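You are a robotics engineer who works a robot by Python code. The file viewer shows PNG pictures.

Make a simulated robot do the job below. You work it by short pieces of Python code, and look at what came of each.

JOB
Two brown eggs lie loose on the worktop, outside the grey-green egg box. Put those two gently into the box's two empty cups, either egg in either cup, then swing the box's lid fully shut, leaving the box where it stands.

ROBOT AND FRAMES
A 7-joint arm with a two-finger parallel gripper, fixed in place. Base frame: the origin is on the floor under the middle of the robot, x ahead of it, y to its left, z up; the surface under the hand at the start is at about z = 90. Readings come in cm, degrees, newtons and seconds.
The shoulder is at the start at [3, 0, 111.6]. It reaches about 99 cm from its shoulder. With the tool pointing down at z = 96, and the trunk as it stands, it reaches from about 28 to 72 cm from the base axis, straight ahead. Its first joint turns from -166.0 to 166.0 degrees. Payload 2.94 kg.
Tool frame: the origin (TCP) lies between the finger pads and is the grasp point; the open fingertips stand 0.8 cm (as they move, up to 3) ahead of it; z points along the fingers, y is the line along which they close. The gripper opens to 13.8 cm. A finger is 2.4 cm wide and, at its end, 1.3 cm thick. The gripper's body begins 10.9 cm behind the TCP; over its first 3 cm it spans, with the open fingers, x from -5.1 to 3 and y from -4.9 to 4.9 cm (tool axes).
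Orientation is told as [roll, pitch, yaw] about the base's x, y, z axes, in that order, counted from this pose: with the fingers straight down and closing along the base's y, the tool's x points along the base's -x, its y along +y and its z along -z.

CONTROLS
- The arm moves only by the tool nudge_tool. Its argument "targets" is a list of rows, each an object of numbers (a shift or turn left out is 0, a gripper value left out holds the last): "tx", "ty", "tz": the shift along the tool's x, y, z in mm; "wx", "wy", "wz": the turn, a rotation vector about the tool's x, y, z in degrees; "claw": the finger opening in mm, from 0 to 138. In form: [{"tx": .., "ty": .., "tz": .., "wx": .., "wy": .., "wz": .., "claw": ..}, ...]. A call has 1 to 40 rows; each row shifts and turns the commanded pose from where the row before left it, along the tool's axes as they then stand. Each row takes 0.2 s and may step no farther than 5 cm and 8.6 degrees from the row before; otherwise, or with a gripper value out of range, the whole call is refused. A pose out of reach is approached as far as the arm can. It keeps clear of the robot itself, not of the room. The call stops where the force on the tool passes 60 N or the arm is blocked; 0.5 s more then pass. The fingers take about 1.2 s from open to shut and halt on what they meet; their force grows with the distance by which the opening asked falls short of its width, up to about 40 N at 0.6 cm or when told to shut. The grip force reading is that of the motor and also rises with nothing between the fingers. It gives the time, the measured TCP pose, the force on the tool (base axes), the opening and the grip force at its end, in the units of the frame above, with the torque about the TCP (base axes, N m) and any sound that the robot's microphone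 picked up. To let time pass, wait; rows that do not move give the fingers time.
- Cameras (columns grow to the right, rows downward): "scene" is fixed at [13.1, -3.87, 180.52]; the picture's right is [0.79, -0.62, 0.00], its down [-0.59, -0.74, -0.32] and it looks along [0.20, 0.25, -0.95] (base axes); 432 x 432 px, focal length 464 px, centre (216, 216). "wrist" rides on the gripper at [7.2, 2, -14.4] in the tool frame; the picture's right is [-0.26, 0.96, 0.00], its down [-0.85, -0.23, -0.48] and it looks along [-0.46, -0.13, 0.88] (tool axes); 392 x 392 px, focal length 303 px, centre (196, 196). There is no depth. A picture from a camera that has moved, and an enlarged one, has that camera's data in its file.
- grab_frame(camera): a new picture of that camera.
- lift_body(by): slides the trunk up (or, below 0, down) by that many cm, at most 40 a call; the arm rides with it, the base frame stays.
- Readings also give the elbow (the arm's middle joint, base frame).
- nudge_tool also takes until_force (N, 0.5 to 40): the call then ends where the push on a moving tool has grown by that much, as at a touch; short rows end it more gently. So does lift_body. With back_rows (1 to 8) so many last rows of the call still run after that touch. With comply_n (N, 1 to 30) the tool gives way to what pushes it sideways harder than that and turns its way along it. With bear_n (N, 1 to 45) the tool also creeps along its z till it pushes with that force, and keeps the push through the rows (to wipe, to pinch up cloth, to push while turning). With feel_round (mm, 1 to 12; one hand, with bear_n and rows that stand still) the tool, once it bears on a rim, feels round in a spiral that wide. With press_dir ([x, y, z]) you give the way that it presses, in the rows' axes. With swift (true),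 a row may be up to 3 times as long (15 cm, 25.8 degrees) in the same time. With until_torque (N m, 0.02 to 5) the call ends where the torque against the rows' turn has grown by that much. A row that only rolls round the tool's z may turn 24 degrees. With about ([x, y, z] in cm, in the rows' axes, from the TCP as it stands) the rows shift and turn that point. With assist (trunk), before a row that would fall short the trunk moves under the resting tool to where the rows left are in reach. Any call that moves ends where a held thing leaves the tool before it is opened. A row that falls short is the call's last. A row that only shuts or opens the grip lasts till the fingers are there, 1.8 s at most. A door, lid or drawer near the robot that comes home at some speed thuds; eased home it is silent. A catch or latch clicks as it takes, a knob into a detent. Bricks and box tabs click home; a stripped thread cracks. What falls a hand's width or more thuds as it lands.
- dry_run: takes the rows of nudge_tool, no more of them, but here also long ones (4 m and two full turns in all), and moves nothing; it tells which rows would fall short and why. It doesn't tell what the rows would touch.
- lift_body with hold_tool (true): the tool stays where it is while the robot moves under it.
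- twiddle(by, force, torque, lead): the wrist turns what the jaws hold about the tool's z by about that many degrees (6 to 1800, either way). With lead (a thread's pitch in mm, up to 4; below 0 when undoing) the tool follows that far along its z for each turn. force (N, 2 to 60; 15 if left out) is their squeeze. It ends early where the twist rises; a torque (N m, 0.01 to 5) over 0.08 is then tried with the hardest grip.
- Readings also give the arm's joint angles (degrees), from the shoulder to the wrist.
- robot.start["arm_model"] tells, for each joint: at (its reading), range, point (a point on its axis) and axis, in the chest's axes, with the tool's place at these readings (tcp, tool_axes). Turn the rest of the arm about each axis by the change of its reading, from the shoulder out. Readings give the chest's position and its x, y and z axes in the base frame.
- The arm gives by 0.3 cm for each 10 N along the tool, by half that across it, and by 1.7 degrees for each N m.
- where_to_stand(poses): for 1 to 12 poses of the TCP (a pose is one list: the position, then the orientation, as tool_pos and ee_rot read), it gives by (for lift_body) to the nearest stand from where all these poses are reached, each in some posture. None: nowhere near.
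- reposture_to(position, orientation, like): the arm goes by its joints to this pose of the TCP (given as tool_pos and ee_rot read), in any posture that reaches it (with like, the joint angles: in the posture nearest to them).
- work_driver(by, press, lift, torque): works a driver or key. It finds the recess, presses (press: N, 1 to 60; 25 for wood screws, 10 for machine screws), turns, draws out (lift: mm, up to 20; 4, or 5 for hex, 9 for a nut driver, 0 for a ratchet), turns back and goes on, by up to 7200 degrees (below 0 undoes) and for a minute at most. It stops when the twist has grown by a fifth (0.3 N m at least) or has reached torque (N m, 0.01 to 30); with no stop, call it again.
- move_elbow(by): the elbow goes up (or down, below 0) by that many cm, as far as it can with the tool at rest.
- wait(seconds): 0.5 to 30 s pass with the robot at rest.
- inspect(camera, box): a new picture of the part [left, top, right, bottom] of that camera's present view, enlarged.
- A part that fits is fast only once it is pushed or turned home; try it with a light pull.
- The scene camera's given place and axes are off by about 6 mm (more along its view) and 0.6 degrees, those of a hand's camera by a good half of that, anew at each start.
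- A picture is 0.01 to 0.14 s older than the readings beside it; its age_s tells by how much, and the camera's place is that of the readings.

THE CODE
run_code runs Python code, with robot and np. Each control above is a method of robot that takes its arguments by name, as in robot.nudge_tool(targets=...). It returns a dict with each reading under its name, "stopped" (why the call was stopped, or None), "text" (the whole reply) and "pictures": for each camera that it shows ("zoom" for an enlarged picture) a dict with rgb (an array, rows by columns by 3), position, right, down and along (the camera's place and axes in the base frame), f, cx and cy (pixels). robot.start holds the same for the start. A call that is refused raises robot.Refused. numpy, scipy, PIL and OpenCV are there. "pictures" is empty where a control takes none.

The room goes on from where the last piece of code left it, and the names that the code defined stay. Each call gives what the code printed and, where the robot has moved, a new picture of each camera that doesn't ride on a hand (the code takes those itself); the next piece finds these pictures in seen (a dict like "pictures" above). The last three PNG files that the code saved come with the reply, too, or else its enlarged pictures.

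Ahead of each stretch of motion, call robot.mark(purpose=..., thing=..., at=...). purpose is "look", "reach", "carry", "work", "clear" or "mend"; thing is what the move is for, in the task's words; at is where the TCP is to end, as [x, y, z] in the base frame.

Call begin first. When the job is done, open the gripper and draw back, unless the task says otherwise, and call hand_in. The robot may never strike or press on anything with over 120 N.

Request:
begin()

```text
The code runs in /workdir/runs/start0.
time_s: 0.0
tool_pos: [21.35, 37.53, 123.59]
ee_rot: [0.0, 0.0, 0.1]
wrist_force: [0.1, -0.6, 0.4]
wrist_torque: [-0.02, 0.01, 0.02]
grip_width: 13.83
gripper_force: 0.0
joint angles: [-69.2, 5.5, -5.7, 84.4, 0.6, 90.2, 63.4]
elbow: [5.52, 6.2, 147.31]
trunk travel left (down, up): [-33.6, 11.7]
chest position: [0.1, -0.02, 111.64]
chest axes: [[1.0, 0.0004, 0.0], [-0.0004, 1.0, 0.0], [0.0, 0.0, 1.0]]
at 0 s; pictures: scene
```

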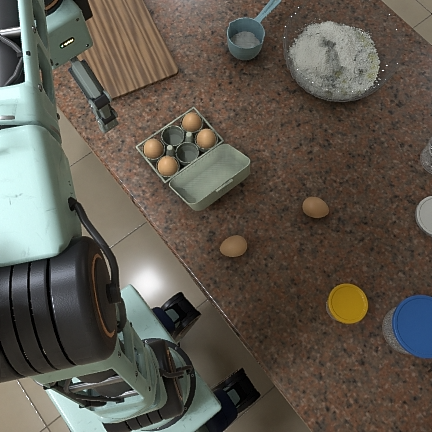

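```python
from PIL import Image
print({k:(v if k not in('pictures',) else list(v)) for k,v in robot.start.items()})
r=robot.inspect(camera="scene",box=[125,95,265,235]); zb=r['pictures']['zoom']
print({k:v for k,v in zb.items() if k!='rgb'}, zb['rgb'].shape)
Image.fromarray(zb['rgb']).resize((864,864),Image.LANCZOS).save('a.png')
r=robot.inspect(camera="scene",box=[205,155,345,295]); ze=r['pictures']['zoom']
Image.fromarray(ze['rgb']).resize((864,864),Image.LANCZOS).save('b.png')
r=robot.grab_frame(camera="wrist"); w0=r['pictures']['wrist']
Image.fromarray(w0['rgb']).resize((784,784),Image.LANCZOS).save('c.png')
print({k:v for k,v in w0.items() if k!='rgb'})
```

```text
{'stopped': None, 'text': 'time_s: 0.0\ntool_pos: [21.35, 37.53, 123.59]\nee_rot: [0.0, 0.0, 0.1]\nwrist_force: [0.1, -0.6, 0.4]\nwrist_torque: [-0.02, 0.01, 0.02]\ngrip_width: 13.83\ngripper_force: 0.0\njoint angles: [-69.2, 5.5, -5.7, 84.4, 0.6, 90.2, 63.4]\nelbow: [5.52, 6.2, 147.31]\ntrunk travel left (down, up): [-33.6, 11.7]\nchest position: [0.1, -0.02, 111.64]\nchest axes: [[1.0, 0.0004, 0.0], [-0.0004, 1.0, 0.0], [0.0, 0.0, 1.0]]', 'time_s': 0.0, 'tool_pos': [21.35, 37.53, 123.59], 'ee_rot': [0.0, 0.0, 0.1], 'wrist_force': [0.1, -0.6, 0.4], 'wrist_torque': [-0.02, 0.01, 0.02], 'grip_width': 13.83, 'gripper_force': 0.0, 'joint angles': [-69.2, 5.5, -5.7, 84.4, 0.6, 90.2, 63.4], 'elbow': [5.52, 6.2, 147.31], 'trunk travel left (down, up)': [-33.6, 11.7], 'chest position': [0.1, -0.02, 111.64], 'chest axes': [[1.0, 0.0004, 0.0], [-0.0004, 1.0, 0.0], [0.0, 0.0, 1.0]], 'pictures': ['scene', 'wrist'], 'arm_model': {'at': [-69.18, 5.51, -5.73, 84.37, 0.55, 90.18, 63.44], 'range': [[-164.0, 164.0], [-84.0, 118.0], [-147.0, 147.0], [2.0, 147.0], [-164.0, 164.0], [-115.0, 115.0], [-172.0, 172.0]], 'point':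 [[3.0, 0.0, -14.0], [3.0, 0.0, 0.0], [3.37, 0.97, 10.75], [5.75, 6.28, 35.51], [10.72, 16.31, 38.96], [21.35, 37.6, 39.02], [21.35, 37.6, 32.02]], 'axis': [[0.0, 0.0, -1.0], [-0.9347, 0.3555, 0.0], [0.0342, 0.0898, 0.9954], [-0.8947, 0.4465, -0.0096], [0.4465, 0.8948, 0.0026], [-0.8948, 0.4465, 0.0], [-0.0003, -0.0006, -1.0]], 'slides': [False, False, False, False, False, False, False], 'tcp': [21.34, 37.59, 11.82], 'tool_axes': [[-1.0, -0.0006, 0.0003], [-0.0006, 1.0, -0.0006], [-0.0003, -0.0006, -1.0]]}}
{'position': array([ 13.1 ,  -3.87, 180.52]), 'right': array([ 0.7857, -0.6186,  0.    ]), 'down': array([-0.5862, -0.7445, -0.3195]), 'along': array([ 0.1977,  0.251 , -0.9476]), 'f': 1432.1, 'cx': 280.8, 'cy': 373.4, 'age_s': 0.113} (432, 432, 3)
{'position': array([ 14.02,  39.61, 137.78]), 'right': array([0.2599, 0.9656, 0.    ]), 'down': array([ 0.8489, -0.2285,  0.4768]), 'along': array([ 0.4603, -0.1239, -0.8791]), 'f': 303.4, 'cx': 196.0, 'cy': 196.0, 'age_s': 0.11}
at 0 s; pictures: a.png, b.png, c.png
```

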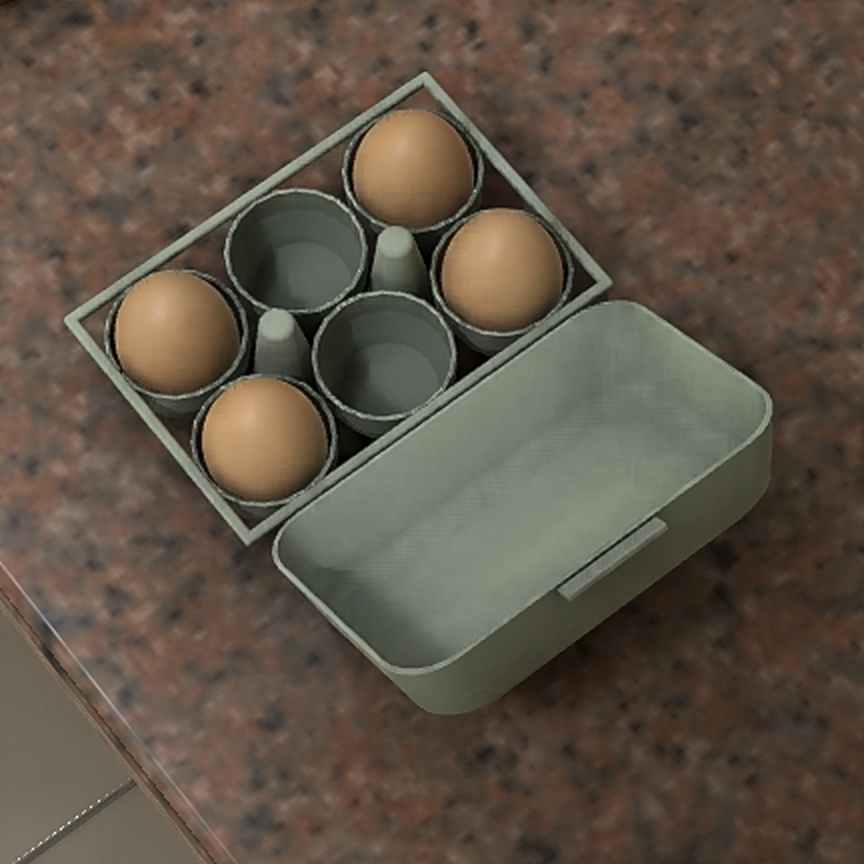

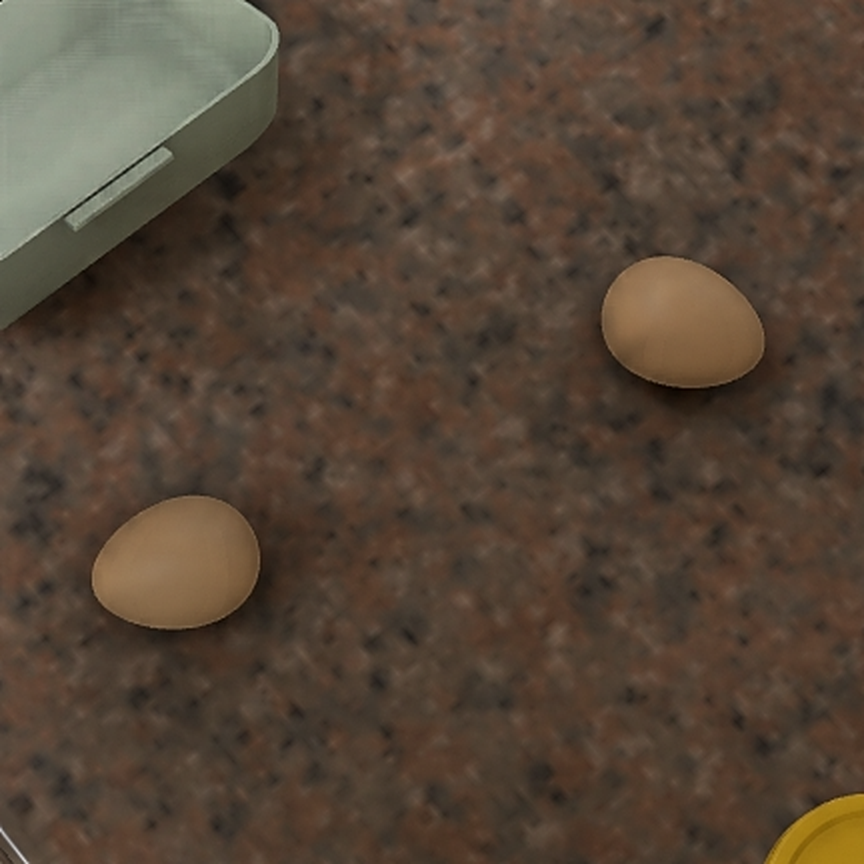

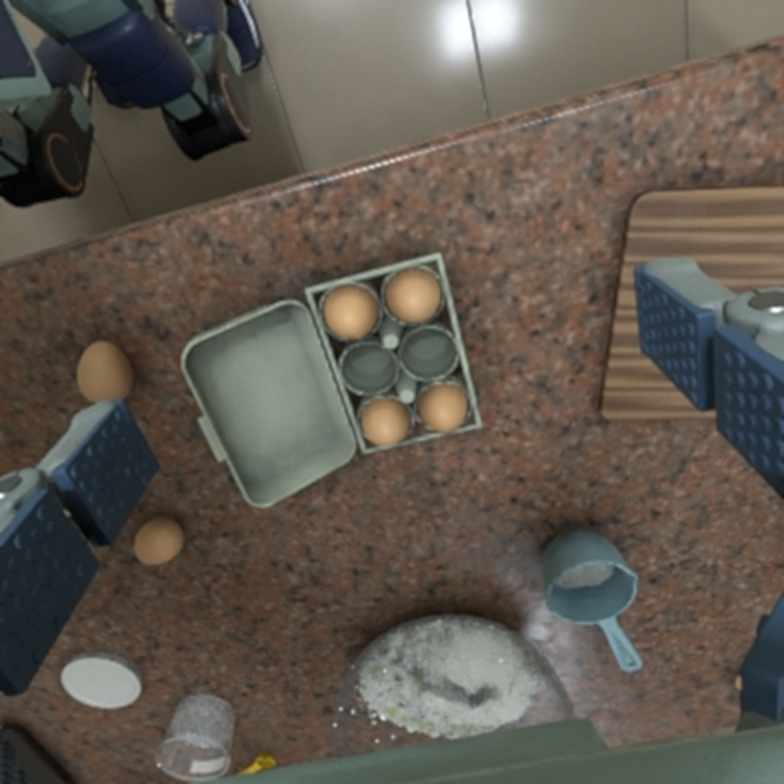

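```python
def zoom(cam,box,name,size=864):
    z=robot.inspect(camera=cam,box=box)['pictures']['zoom']
    Image.fromarray(z['rgb']).resize((size,size),Image.LANCZOS).save(name)
    z['s']=size/z['rgb'].shape[1]
    return z
zb['s']=2;ze['s']=2;w0['s']=2
wb=zoom('wrist',[85,110,245,270],'a.png')
we=zoom('wrist',[10,160,140,290],'b.png')
sc=robot.start['pictures']['scene']; sc['s']=2
Image.fromarray(sc['rgb']).resize((864,864),Image.LANCZOS).save('c.png')
print({k:v for k,v in wb.items() if k!='rgb'},wb['rgb'].shape)
```

```text
{'position': array([ 14.02,  39.61, 137.78]), 'right': array([0.2599, 0.9656, 0.    ]), 'down': array([ 0.8489, -0.2285,  0.4768]), 'along': array([ 0.4603, -0.1239, -0.8791]), 'f': 743.3, 'cx': 271.9, 'cy': 210.7, 'age_s': 0.11, 's': 2.204081632653061} (392, 392, 3)
at 0 s; pictures: a.png, b.png, c.png
```

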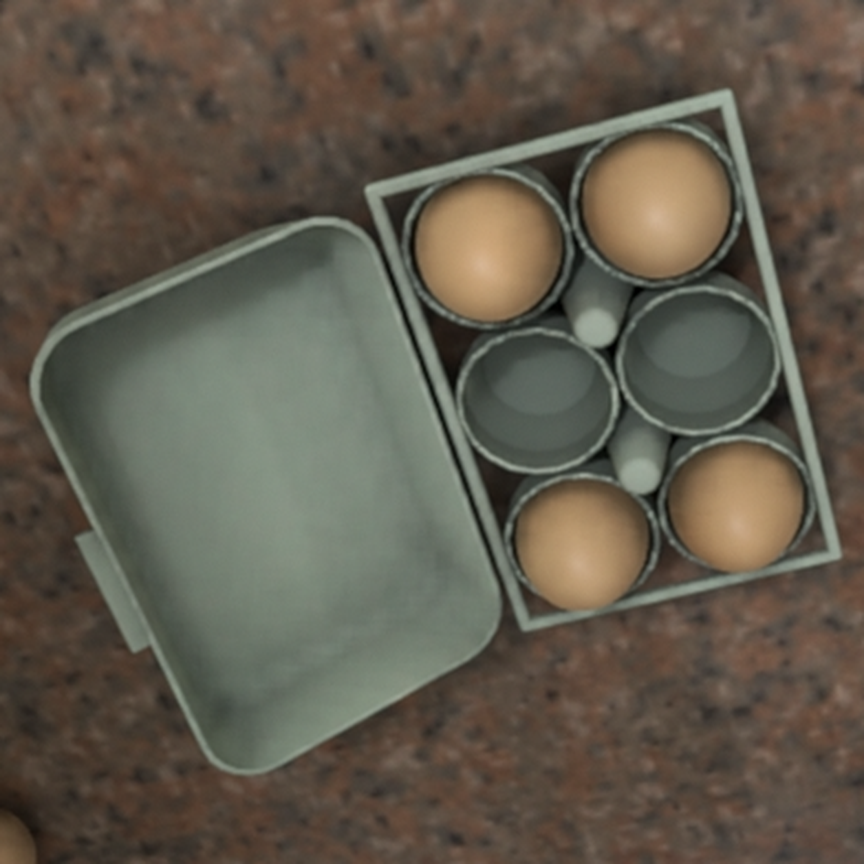

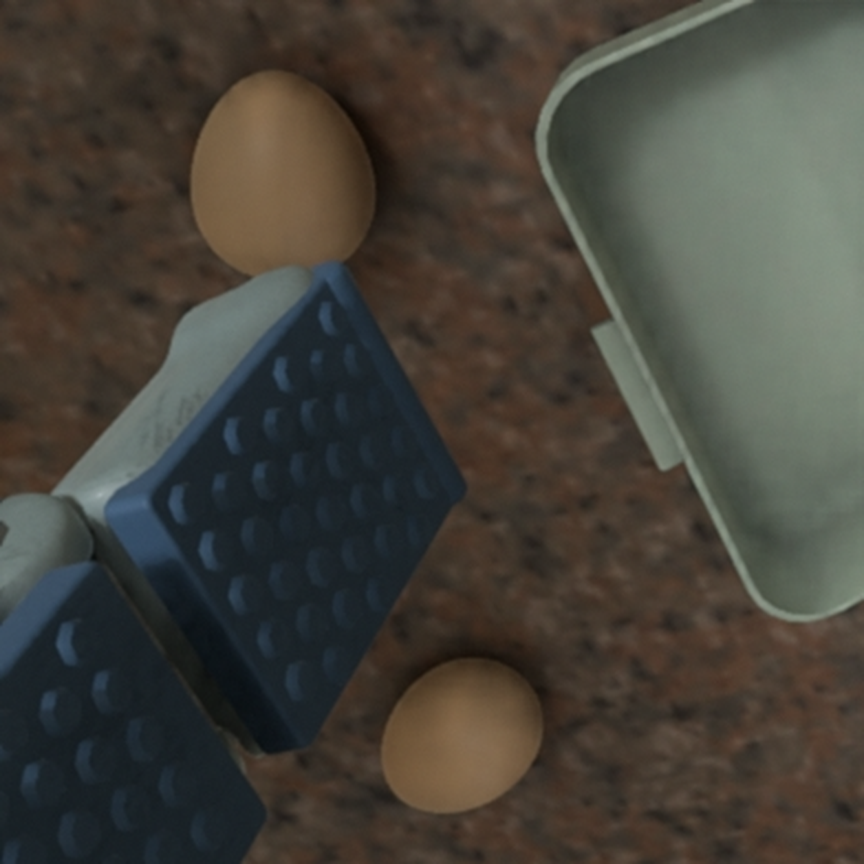

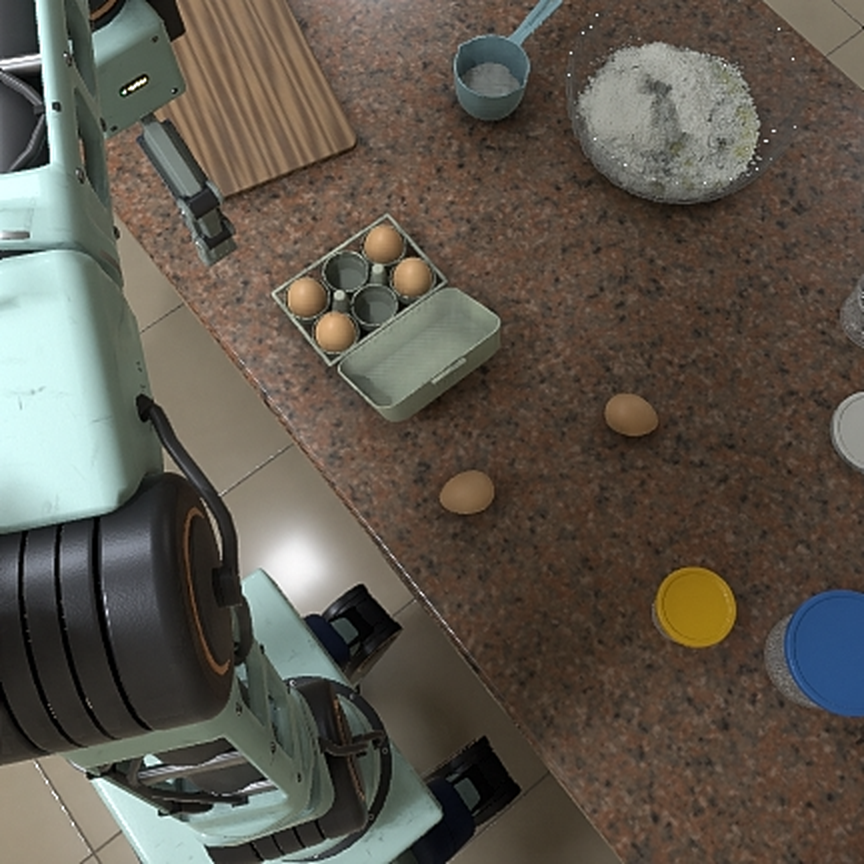

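```python
np.set_printoptions(precision=2,suppress=True,linewidth=150)
def ray(c,u,v):
    s=c.get('s',1)
    d=np.array(c['along'])+np.array(c['right'])*(u/s-c['cx'])/c['f']+np.array(c['down'])*(v/s-c['cy'])/c['f']
    return np.array(c['position'],float),d/np.linalg.norm(d)
def onz(c,u,v,z):
    o,d=ray(c,u,v); return o+d*(z-o[2])/d[2]
def tri(*obs):
    A=np.zeros((3,3));b=np.zeros(3);R=[]
    for c,u,v in obs:
        o,d=ray(c,u,v);M=np.eye(3)-np.outer(d,d);A+=M;b+=M@o;R.append((o,M))
    p=np.linalg.solve(A,b)
    return p,[round(float(np.linalg.norm(M@(p-o))),2) for o,M in R]
def proj(c,p):
    q=np.array(p,float)-np.array(c['position']);s=c.get('s',1)
    z=q@np.array(c['along'])
    return np.stack([(c['cx']+c['f']*(q@np.array(c['right']))/z)*s,(c['cy']+c['f']*(q@np.array(c['down']))/z)*s],-1)
P={'c_near_left':((66,320),(731,90)),'c_far_left':((425,72),(840,558)),'c_far_h':((611,284),(523,631)),'c_near_h':((248,544),(365,188)),
'post_near':((276,323),(595,326)),'post_far':((395,241),(639,474)),'cupL':((296,251),(698,359)),'cupR':((384,356),(538,399)),
'tab_near':((571,599),(76,539)),'tab_far':((667,527),(133,653)),'tab_near_in':((559,588),(97,531)),'tab_far_in':((657,517),(151,646)),
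'eggNL':((176,332),(656,204)),'eggNR':((264,438),(489,248)),'eggFL':((413,168),(736,507)),'eggFR':((502,270),(583,545))}
for k,(a,b) in P.items(): print(k,*tri((zb,*a),(wb,*b)))
print('egg1',*tri((ze,177,562),(we,283,178)))
print('egg2',*tri((ze,682,321),(we,462,735)))
```

```text
c_near_left [26.63 39.97 96.05] [0.47, 0.47]
c_far_left [41.62 40.09 95.7 ] [0.54, 0.54]
c_far_h [41.62 30.01 95.69] [0.47, 0.47]
c_near_h [26.66 29.94 96.01] [0.44, 0.44]
post_near [31.67 35.02 97.22] [0.52, 0.52]
post_far [36.53 35.04 97.02] [0.54, 0.54]
cupL [34.09 37.42 95.68] [0.55, 0.55]
cupR [34.13 32.64 95.56] [0.5, 0.5]
tab_near [ 32.4   20.57 100.83] [0.43, 0.43]
tab_far [ 36.16  20.6  100.82] [0.4, 0.4]
tab_near_in [ 32.39  21.13 100.66] [0.42, 0.42]
tab_far_in [ 36.17  21.09 100.66] [0.4, 0.4]
eggNL [29.17 37.37 96.02] [0.52, 0.52]
eggNR [29.24 32.64 95.83] [0.49, 0.49]
eggFL [39.03 37.42 95.75] [0.54, 0.54]
eggFR [39.09 32.64 95.71] [0.48, 0.48]
egg1 [29.5  11.93 94.63] [0.42, 0.42]
egg2 [47.21  8.1  94.16] [0.52, 0.52]
at 0 s; pictures: none, as the robot has not moved
```

```python
import cv2
from scipy.spatial.transform import Rotation as Rot
from scipy.optimize import least_squares
R0=np.diag([-1.,1,-1])
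def Rtool(rpy): return Rot.from_euler('xyz',rpy,degrees=True).as_matrix()@R0
def rpy_of(R): return Rot.from_matrix(R@R0.T).as_euler('xyz',degrees=True)
def hires(cam,n=4):
    N=432 if cam=='scene' else 392
    t=N//n; big=np.zeros((N*n,N*n,3),np.uint8)
    for i in range(n):
        for j in range(n):
            z=robot.inspect(camera=cam,box=[j*t,i*t,(j+1)*t,(i+1)*t])['pictures']['zoom']
            big[i*N:(i+1)*N,j*N:(j+1)*N]=z['rgb']
            if i==0 and j==0: c=dict(z)
    c['rgb']=big;c['s']=1;c['cam']=cam
    return c
S0=hires('scene');W0=hires('wrist')
print({k:v for k,v in S0.items() if k!='rgb'});print({k:v for k,v in W0.items() if k!='rgb'})
def rect(c,z,x0=15,x1=80,y0=-15,y1=70,res=0.08):
    X,Y=np.meshgrid(np.arange(x0,x1,res),np.arange(y1,y0,-res))
    Pw=np.stack([X,Y,np.full_like(X,z)],-1)
    uv=(proj(c,Pw)-0.5).astype(np.float32)
    bad=((Pw-c['position'])@c['along'])<1
    uv[bad]=-10
    return cv2.remap(c['rgb'],uv[...,0],uv[...,1],cv2.INTER_LINEAR),X,Y
a,X,Y=rect(S0,90);b,_,_=rect(W0,90)
Image.fromarray(np.hstack([a,b])).save('a.png')
Image.fromarray(W0['rgb']).save('b.png')
```

```text
{'position': array([ 13.1 ,  -3.87, 180.52]), 'right': array([ 0.79, -0.62,  0.  ]), 'down': array([-0.59, -0.74, -0.32]), 'along': array([ 0.2 ,  0.25, -0.95]), 'f': 1856.5, 'cx': 864.0, 'cy': 864.0, 'age_s': 0.113, 's': 1, 'cam': 'scene'}
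{'position': array([ 14.02,  39.61, 137.78]), 'right': array([0.26, 0.97, 0.  ]), 'down': array([ 0.85, -0.23,  0.48]), 'along': array([ 0.46, -0.12, -0.88]), 'f': 1213.5, 'cx': 784.0, 'cy': 784.0, 'age_s': 0.11, 's': 1, 'cam': 'wrist'}
at 0 s; pictures: a.png, b.png
```

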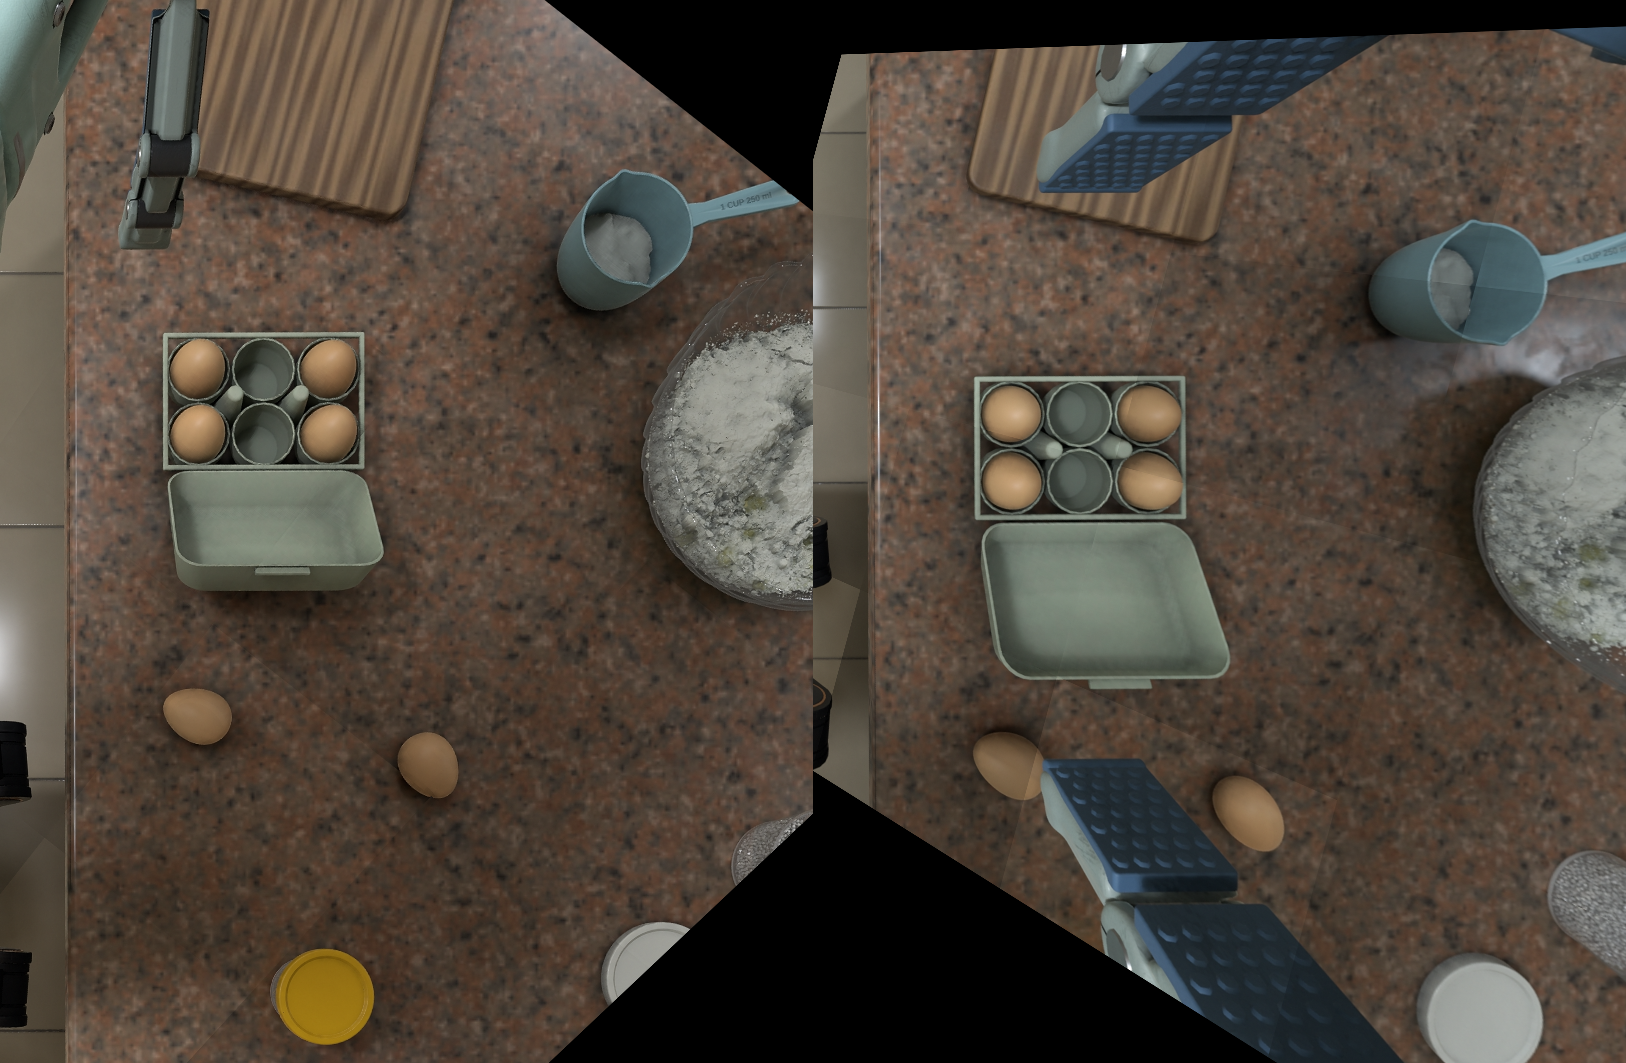

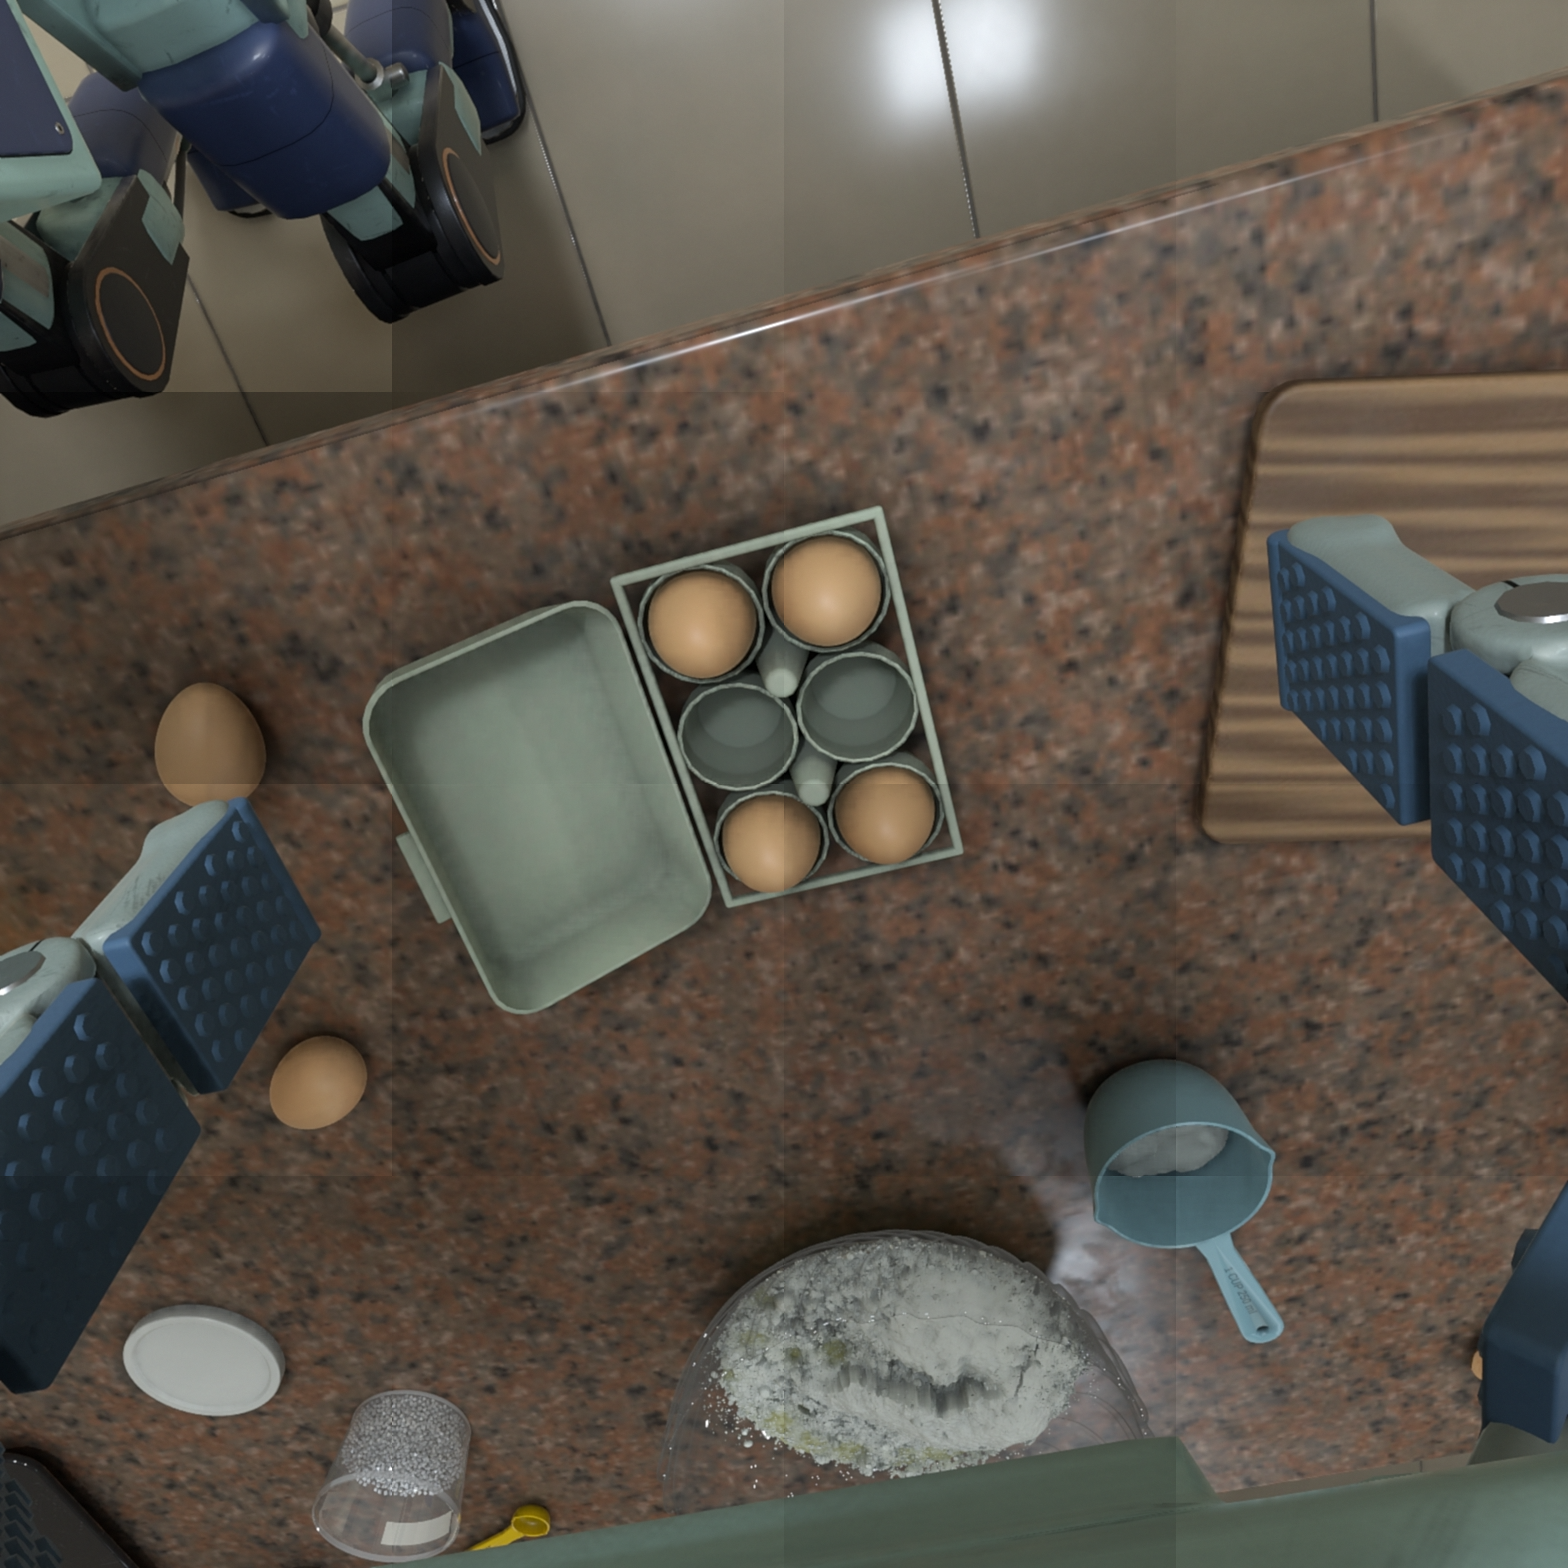

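```python
def feat(im):
    g=im.astype(np.float32)
    return (cv2.GaussianBlur(g,(0,0),1.2)+5)/(cv2.GaussianBlur(g,(0,0),8)+5)-1
def match(cA,cB,z,srch=35,half=20,step=30,thr=0.75,**kw):
    a,X,Y=rect(cA,z,**kw);b,_,_=rect(cB,z,**kw);res=X[0,1]-X[0,0]
    fa,fb=feat(a),feat(b);out=[];m=half+srch
    for i in range(m,a.shape[0]-m,step):
        for j in range(m,a.shape[1]-m,step):
            if X[i,j]<23: continue
            if Y[i,j]>48 and X[i,j]<53: continue
            pa=a[i-half:i+half+1,j-half:j+half+1]
            if pa.max(-1).min()==0 or b[i-half:i+half+1,j-half:j+half+1].max(-1).min()==0: continue
            mm=pa.reshape(-1,3).mean(0)
            if mm[0]<mm[1]*1.08: continue
            r=cv2.matchTemplate(fb[i-m:i+m+1,j-m:j+m+1],fa[i-half:i+half+1,j-half:j+half+1],cv2.TM_CCOEFF_NORMED)
            _,mx,_,(u,v)=cv2.minMaxLoc(r)
            if mx<thr or min(u,v)<1 or max(u,v)>=2*srch: continue
            du=0.5*(r[v,u-1]-r[v,u+1])/(r[v,u-1]-2*mx+r[v,u+1]);dv=0.5*(r[v-1,u]-r[v+1,u])/(r[v-1,u]-2*mx+r[v+1,u])
            pA=[X[i,j],Y[i,j],z];pB=[X[i,j]+(u+du-srch)*res,Y[i,j]-(v+dv-srch)*res,z]
            out.append([*proj(cA,pA),*proj(cB,pB)])
    return np.array(out)
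def corr(c,e):
    M=np.array([c['right'],c['down'],c['along']]).T
    U,_,Vt=np.linalg.svd(M);M=U@Vt
    M2=M@Rot.from_rotvec(np.radians(e[3:6])).as_matrix()
    d=dict(c);d['position']=c['position']+M@e[:3];d['right'],d['down'],d['along']=M2.T
    return d
def onzv(c,uv,z):
    s=c.get('s',1)
    d=c['along']+np.outer((uv[:,0]/s-c['cx'])/c['f'],c['right'])+np.outer((uv[:,1]/s-c['cy'])/c['f'],c['down'])
    return c['position']+d*((z-c['position'][2])/d[:,2])[:,None]
M0=match(S0,W0,92)
H,inl=cv2.findHomography(M0[:,:2],M0[:,2:],cv2.RANSAC,2.0);M0=M0[inl[:,0]>0];print(len(inl),len(M0))
def resid(x):
    es,ew,z=x[:6],x[6:12],x[12]
    r=(onzv(corr(S0,es),M0[:,:2],z)-onzv(corr(W0,ew),M0[:,2:],z))[:,:2].ravel()/0.03
    return np.r_[r,es/[.4,.4,.8,.4,.4,.4],ew/[.22,.22,.4,.22,.22,.22],(z-90)/3]
s=least_squares(resid,np.r_[np.zeros(12),91]);print(s.x,np.sqrt(np.diag(np.linalg.inv(s.jac.T@s.jac))),np.std(s.fun[:-13])*.03)
cal=s.x
for k,(a,b) in P.items(): print(k,*tri((corr(zb,cal[:6]),*a),(corr(wb,cal[6:12]),*b)))
```

```text
264 243
[-0.24  0.05  0.05 -0.43  0.2  -0.14 -0.02  0.06  0.12 -0.16  0.29  0.12 91.67] [0.31 0.26 0.6  0.04 0.07 0.18 0.21 0.2  0.34 0.02 0.09 0.16 0.59] 0.009205973903988456
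c_near_left [26.84 40.03 94.68] [0.01, 0.01]
c_far_left [41.8  40.02 94.99] [0.0, 0.0]
c_far_h [41.84 29.86 94.96] [0.03, 0.03]
c_near_h [26.83 29.79 94.86] [0.02, 0.02]
post_near [31.87 34.94 96.22] [0.05, 0.05]
post_far [36.74 34.95 96.18] [0.04, 0.04]
cupL [34.32 37.37 94.68] [0.05, 0.05]
cupR [34.36 32.53 94.6 ] [0.02, 0.02]
tab_near [ 32.56  20.33 100.08] [0.02, 0.02]
tab_far [ 36.33  20.37 100.14] [0.03, 0.03]
tab_near_in [32.55 20.88 99.91] [0.01, 0.01]
tab_far_in [36.34 20.86 99.98] [0.02, 0.02]
eggNL [29.39 37.35 94.82] [0.05, 0.05]
eggNR [29.45 32.53 94.72] [0.04, 0.04]
eggFL [39.25 37.35 94.95] [0.02, 0.02]
eggFR [39.31 32.52 94.91] [0.02, 0.02]
at 0 s; pictures: none, as the robot has not moved
```

```python
from scipy.ndimage import map_coordinates
from scipy.spatial import ConvexHull
def egg_pts(p,nt=41,na=48):
    c=p[:3];yaw,pit,a,R,k=np.radians(p[3]),np.radians(p[4]),p[5],p[6],p[7]
    ax=np.array([np.cos(yaw)*np.cos(pit),np.sin(yaw)*np.cos(pit),np.sin(pit)])
    u=np.array([-np.sin(yaw),np.cos(yaw),0]);v=np.cross(ax,u)
    th=np.linspace(0,np.pi,nt);t=np.cos(th);r=R*np.sin(th)*(1-k*t)
    ph=np.linspace(0,2*np.pi,na,endpoint=False)
    return (c+(a*t)[:,None,None]*ax+r[:,None,None]*(np.cos(ph)[None,:,None]*u+np.sin(ph)[None,:,None]*v)).reshape(-1,3)
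def edge_obs(c,p,w=10,n=72,pts=None):
    uv=proj(c,egg_pts(p) if pts is None else pts);g=cv2.GaussianBlur(c['rgb'].astype(np.float32),(0,0),0.8)
    ch=g[...,0]*0.7+g[...,1]*0.7-g[...,2]*0.6
    out=[]
    for an in np.linspace(0,2*np.pi,n,endpoint=False):
        d=np.array([np.cos(an),np.sin(an)]);h=uv@d;wt=np.exp((h-h.max())/0.3);q=(uv*wt[:,None]).sum(0)/wt.sum()
        ts=np.arange(-w,w,0.25);L=q+ts[:,None]*d
        if L.min()<2 or L.max()>ch.shape[0]-3: continue
        pr=map_coordinates(ch,[L[:,1]-.5,L[:,0]-.5],order=1);gr=-np.gradient(pr)
        gr=np.convolve(gr,np.ones(5)/5,'same');i=np.argmax(gr)
        out.append([*L[i],*d,gr[i]])
    return np.array(out)
def fit_egg(cams,p0,ws=(14,6,4),prior=None):
    p=np.array(p0,float)
    for w in ws:
        O=[edge_obs(c,p,w) for c in cams]
        def f(q):
            E=egg_pts(q);r=[]
            for c,o in zip(cams,O):
                r.append((proj(c,E)@o[:,2:4].T).max(0)-(o[:,:2]*o[:,2:4]).sum(1))
            if prior: r.append(prior(q))
            return np.concatenate(r)
        s=least_squares(f,p,loss='cauchy',f_scale=0.7,x_scale=[.1,.1,.1,2,2,.1,.1,.02],diff_step=None);p=s.x
    return p,np.median(np.abs(s.fun)),O
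def show_fit(cams,p,name,size=400):
    ims=[]
    for c in cams:
        uv=proj(c,egg_pts(p));m=uv.mean(0);h=np.abs(uv-m).max()*1.5;k=size/2/h
        A=np.array([[k,0,size/2-k*(m[0]-.5)],[0,k,size/2-k*(m[1]-.5)]]);im=cv2.warpAffine(c['rgb'],A,(size,size))
        for q in uv[ConvexHull(uv).vertices]: cv2.circle(im,tuple(np.round((q-m)*k+size/2).astype(int).tolist()),1,(0,255,255),-1)
        ims.append(im)
    Image.fromarray(np.hstack(ims)).save(name)
cams=[corr(S0,cal[:6]),corr(W0,cal[6:12])]
e1,r1,_=fit_egg(cams,[*tri((corr(ze,cal[:6]),177,562),(corr(we,cal[6:12]),283,178))[0],160,0,2.7,2.1,0.1])
e2,r2,_=fit_egg(cams,[*tri((corr(ze,cal[:6]),682,321),(corr(we,cal[6:12]),462,735))[0],-62,0,2.7,2.1,0.1])
print(e1,r1);print(e2,r2)
show_fit(cams,e1,'a.png');show_fit(cams,e2,'b.png')
# finger pad corners in the tool frame
def to_tool(c,st):
    R=Rtool(st['ee_rot']);d=dict(c);d['position']=R.T@(c['position']-st['tool_pos'])
    for k in('right','down','along'): d[k]=R.T@c[k]
    return d
def ony(c,u,v,y):
    o,d=ray(c,u,v);return o+d*(y-o[1])/d[1]
for c in (W0,cams[1]):
    ct=to_tool(c,robot.start)
    for uv in [(1269,541),(1281,706),(1394,632),(1399,824)]: print(ony(ct,*uv,6.915),end=' ')
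    print()
    for uv in [(236,806),(319,937),(131,950),(215,1090)]: print(ony(ct,*uv,-6.915),end=' ')
    print()
```

```text
[ 29.61  11.54  93.59 158.06  -0.42   2.67   2.02   0.17] 0.20052190544294035
[ 47.49   7.63  93.53 -56.98  -7.55   2.68   2.01   0.17] 0.10304273784822726
[1.13 6.91 1.11] [-1.34  6.91  1.18] [ 1.31  6.91 -2.56] [-1.06  6.91 -2.52] 
[ 1.63 -6.92 -0.31] [-0.71 -6.92 -0.1 ] [ 1.52 -6.92 -3.34] [-0.49 -6.92 -3.43] 
[1.   6.92 1.05] [-1.45  6.92  1.1 ] [ 1.18  6.92 -2.56] [-1.19  6.92 -2.54] 
[ 1.45 -6.92 -0.18] [-0.89 -6.92  0.02] [ 1.36 -6.92 -3.24] [-0.65 -6.92 -3.34]
at 0 s; pictures: a.png, b.png
```

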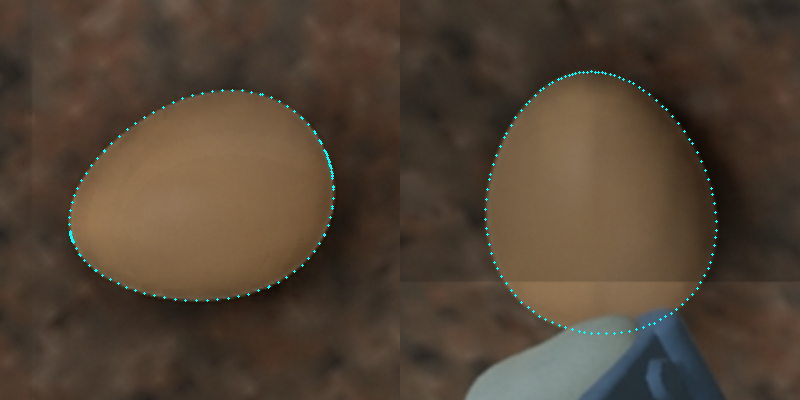

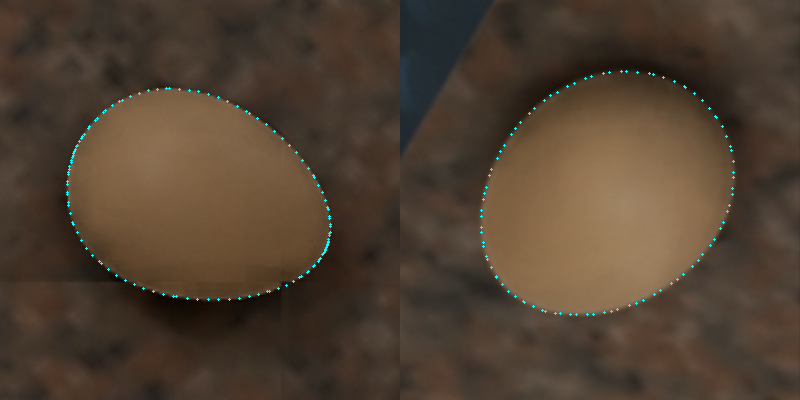

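```python
from scipy.spatial.transform import Slerp, RotationSpline
from scipy.interpolate import PchipInterpolator, CubicSpline
def Rz(a): return Rot.from_euler('z',a,degrees=True).as_matrix()
def Rtilt(dirdeg,tilt):
    # tool x (camera side) faces dirdeg; tilt>0: fingers point toward dirdeg
    return Rz(dirdeg-180)@Rot.from_euler('y',tilt,degrees=True).as_matrix()@R0
def row(p0,Ra,p1,Rb,claw=None):
    t=Ra.T@(np.array(p1)-p0)*10;w=np.degrees(Rot.from_matrix(Ra.T@Rb).as_rotvec())
    r=dict(zip(['tx','ty','tz','wx','wy','wz'],map(float,[*t,*w])))
    if claw is not None: r['claw']=float(claw)
    return r
ST=robot.start
def cur(): return np.array(ST['tool_pos'],float),Rtool(ST['ee_rot'])
def rows_of(poses,start=None):
    p,R=start or cur();out=[]
    for q in poses:
        out.append(row(p,R,q[0],q[1],q[2] if len(q)>2 else None));p,R=np.array(q[0],float),q[1]
    return out
def axis_of(e):
    y,p=np.radians(e[3:5]);return np.array([np.cos(y)*np.cos(p),np.sin(y)*np.cos(p),np.sin(p)])
off=np.array([0.55,0,2.1])
E1=e1[:3]-0.43*axis_of(e1);E2=e2[:3]-0.43*axis_of(e2)
G1=Rtilt(158,41);G2=Rtilt(-57,40);Pl1=Rtilt(180,-42);Pl2=Rtilt(-30,-42)
print(G1)
cR=np.array([34.36,32.53,96]);cL=np.array([34.32,37.37,96.8]);up=np.array([0,0,1.])
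seq=[(E1-G1@off-7*G1[:,2],G1),(E1-G1@off,G1),(E1-G1@off+12*up,G1),(cR-Pl1@off+10*up,Pl1),(cR-Pl1@off,Pl1),(cR-Pl1@off+10*up,Pl1),
(np.array([40,22,110.]),Rtilt(240,0)),(E2-G2@off-7*G2[:,2],G2),(E2-G2@off,G2),(E2-G2@off+12*up,G2),(cL-Pl2@off+10*up,Pl2),(cL-Pl2@off,Pl2)]
print(robot.dry_run(targets=rows_of(seq))['text'])
fL=zoom('wrist',[15,190,105,280],'a.png');fR=zoom('wrist',[300,122,390,212],'b.png')
fs=zoom('scene',[55,55,140,140],'c.png')
```

```text
[[-0.7   0.37 -0.61]
 [ 0.28  0.93  0.25]
 [ 0.66  0.   -0.75]]
every row is in reach
at 0 s; pictures: scene, a.png, b.png, c.png
```

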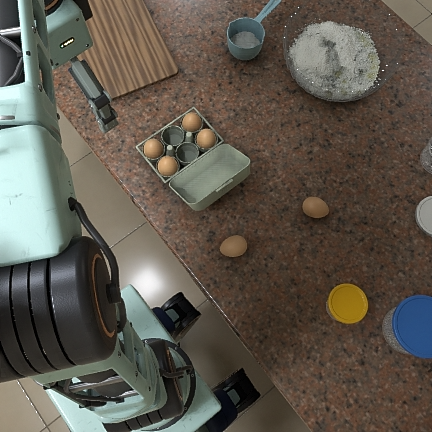

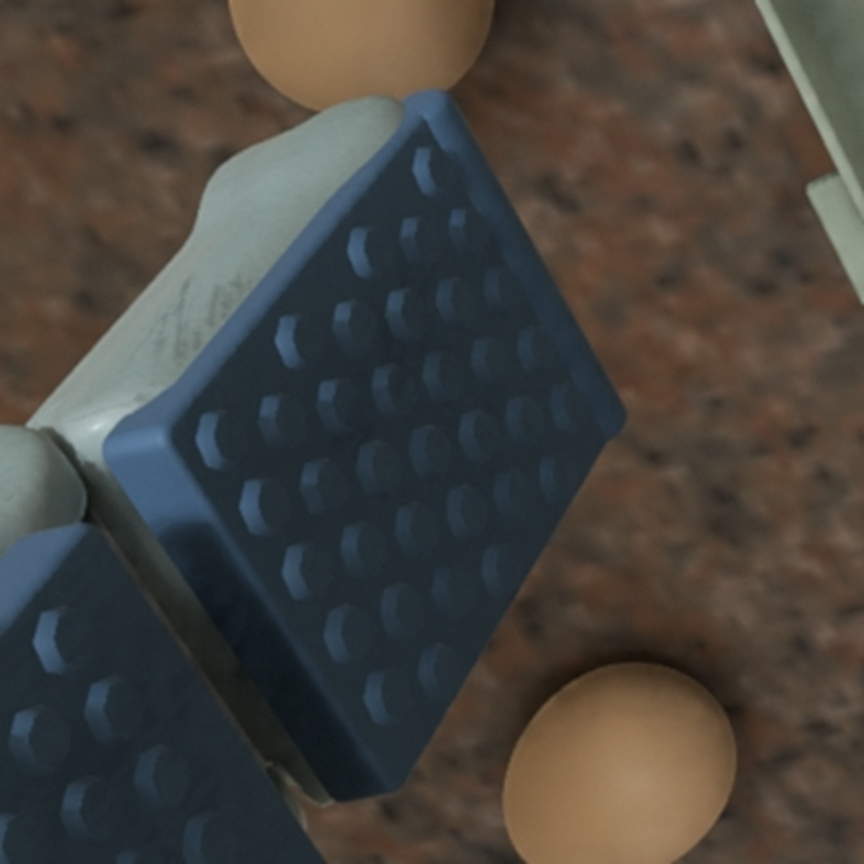

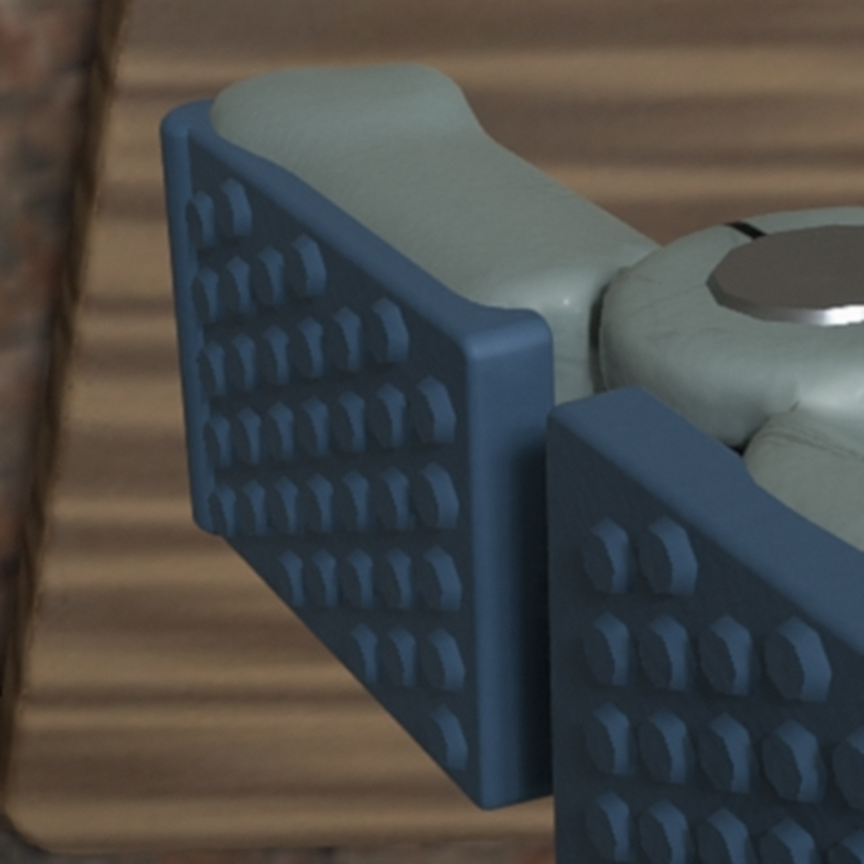

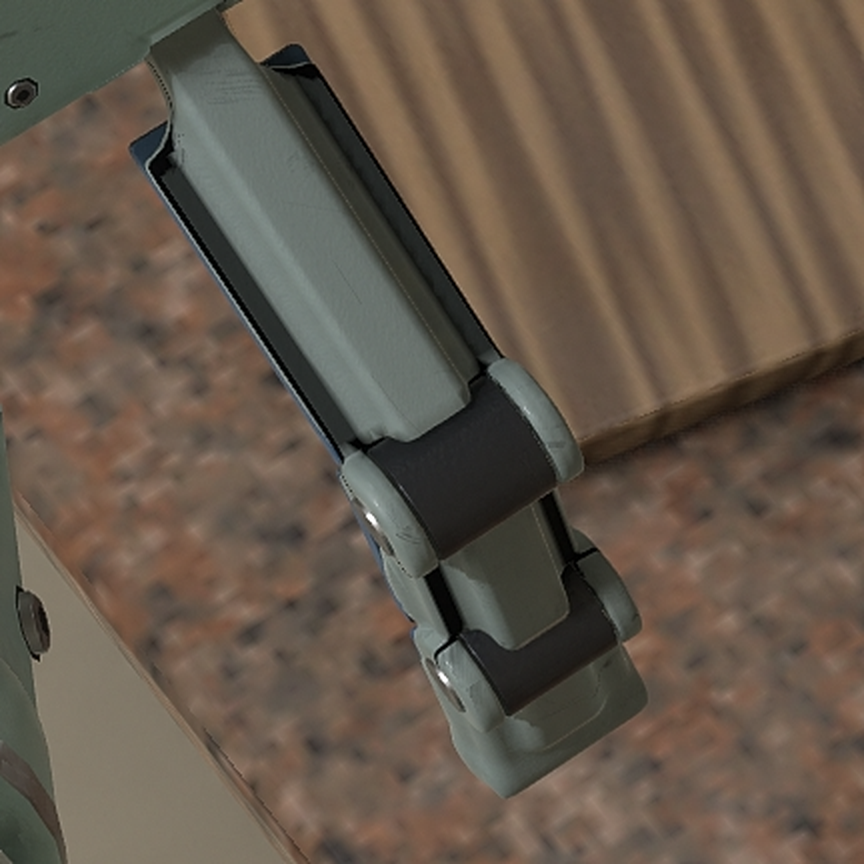

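```python
def path(wps,vmax=4.0,wmax=7.8,claw0=None,blend=0.35,ease=(2,2),start=None):
    p0,Ra=start or cur()
    Ps=np.array([p0]+[np.array(w[0],float) for w in wps]);Rs=Rot.from_matrix(np.array([Ra]+[w[1] for w in wps]))
    Q=Rs.as_quat()
    for i in range(1,len(Q)):
        if Q[i]@Q[i-1]<0: Q[i]*=-1
    useC=claw0 is not None
    C=[claw0 or 0]
    for w in wps: C.append(w[2] if len(w)>2 else C[-1])
    V=np.c_[Ps,Q,C];pts=[V[0]]
    for i in range(1,len(V)-1):
        a=V[i]+(V[i-1]-V[i])*blend;b=V[i]+(V[i+1]-V[i])*blend
        pts+=list(np.linspace(pts[-1],a,40)[1:])
        pts+=[(1-t)**2*a+2*t*(1-t)*V[i]+t*t*b for t in np.linspace(0,1,40)[1:]]
    pts+=list(np.linspace(pts[-1],V[-1],60)[1:]);pts=np.array(pts)
    rr=Rot.from_quat(pts[:,3:7])
    ds=np.maximum(np.linalg.norm(np.diff(pts[:,:3],axis=0),axis=1)/vmax,np.degrees((rr[:-1].inv()*rr[1:]).magnitude())/wmax)+1e-9
    S=np.r_[0,np.cumsum(ds)];n=1
    while True:
        k=np.arange(n);v=np.minimum(1,np.minimum((k+1)/(ease[0]+1),(n-k)/(ease[1]+1)))
        if v.sum()>=S[-1]: break
        n+=1
    ss=np.cumsum(v)/v.sum()*S[-1];out=[]
    for s_ in ss:
        q=np.array([np.interp(s_,S,pts[:,j]) for j in range(8)])
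        out.append((q[:3],Rot.from_quat(q[3:7]).as_matrix())+((q[7],) if useC else ()))
    return out
def go(poses,extra=[],**kw):
    global ST
    ST=robot.nudge_tool(targets=rows_of(poses)+extra,**kw);print(ST['text']);return ST
W0['st']=robot.start;WV=[W0]
def look():
    c=hires('wrist');c['st']=ST;WV.append(c);return c
pre1=E1-G1@off-7*G1[:,2]+1.0*up
robot.mark(purpose='reach',thing='near brown egg',at=(E1-G1@off).tolist())
pp=path([(pre1,G1,60)],claw0=138);print(len(pp),pre1)
k=6
go(pp[:k]);W1=look();S1=hires('scene')
go(path([(pre1,G1,60)],claw0=pp[k-1][2],ease=(1,2)));W2=look();S2=hires('scene')
Image.fromarray(W1['rgb']).resize((784,784),Image.LANCZOS).save('a.png');Image.fromarray(W2['rgb']).save('b.png');Image.fromarray(S2['rgb']).resize((864,864),Image.LANCZOS).save('c.png')
```

```text
12 [ 35.93   8.99 101.1 ]
time_s: 1.7
tool_pos: [28.61, 23.38, 112.14]
ee_rot: [2.2, 20.8, -10.1]
wrist_force: [-0.8, -0.7, 0.2]
wrist_torque: [-0.02, 0.01, -0.01]
grip_width: 9.87
gripper_force: 0.1
joint angles: [-49.0, 5.6, -19.7, 106.2, 16.7, 83.9, 35.5]
elbow: [8.17, 4.31, 147.27]
joints allow a turn about the tool's z of: [140.0, -210.0]
trunk travel left (down, up): [-33.6, 11.7]
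chest position: [0.07, -0.02, 111.64]
chest axes: [[1.0, 0.0, 0.0004], [0.0, 1.0, 0.0], [-0.0004, 0.0, 1.0]]
time_s: 3.8
tool_pos: [35.93, 8.98, 101.19]
ee_rot: [0.1, 40.7, -22.1]
wrist_force: [0.5, -0.2, 0.3]
wrist_torque: [0.01, -0.01, 0.0]
grip_width: 5.9
gripper_force: 0.2
joint angles: [-25.0, 31.7, -29.3, 101.0, 25.4, 92.6, 7.7]
elbow: [23.06, 7.21, 140.7]
joints allow a turn about the tool's z of: [190.0, -260.0]
trunk travel left (down, up): [-33.6, 11.7]
chest position: [0.11, -0.03, 111.61]
chest axes: [[1.0, 0.0, -0.0001], [0.0, 1.0, 0.0001], [0.0001, -0.0001, 1.0]]
at 4 s; pictures: scene, a.png, b.png, c.png
```

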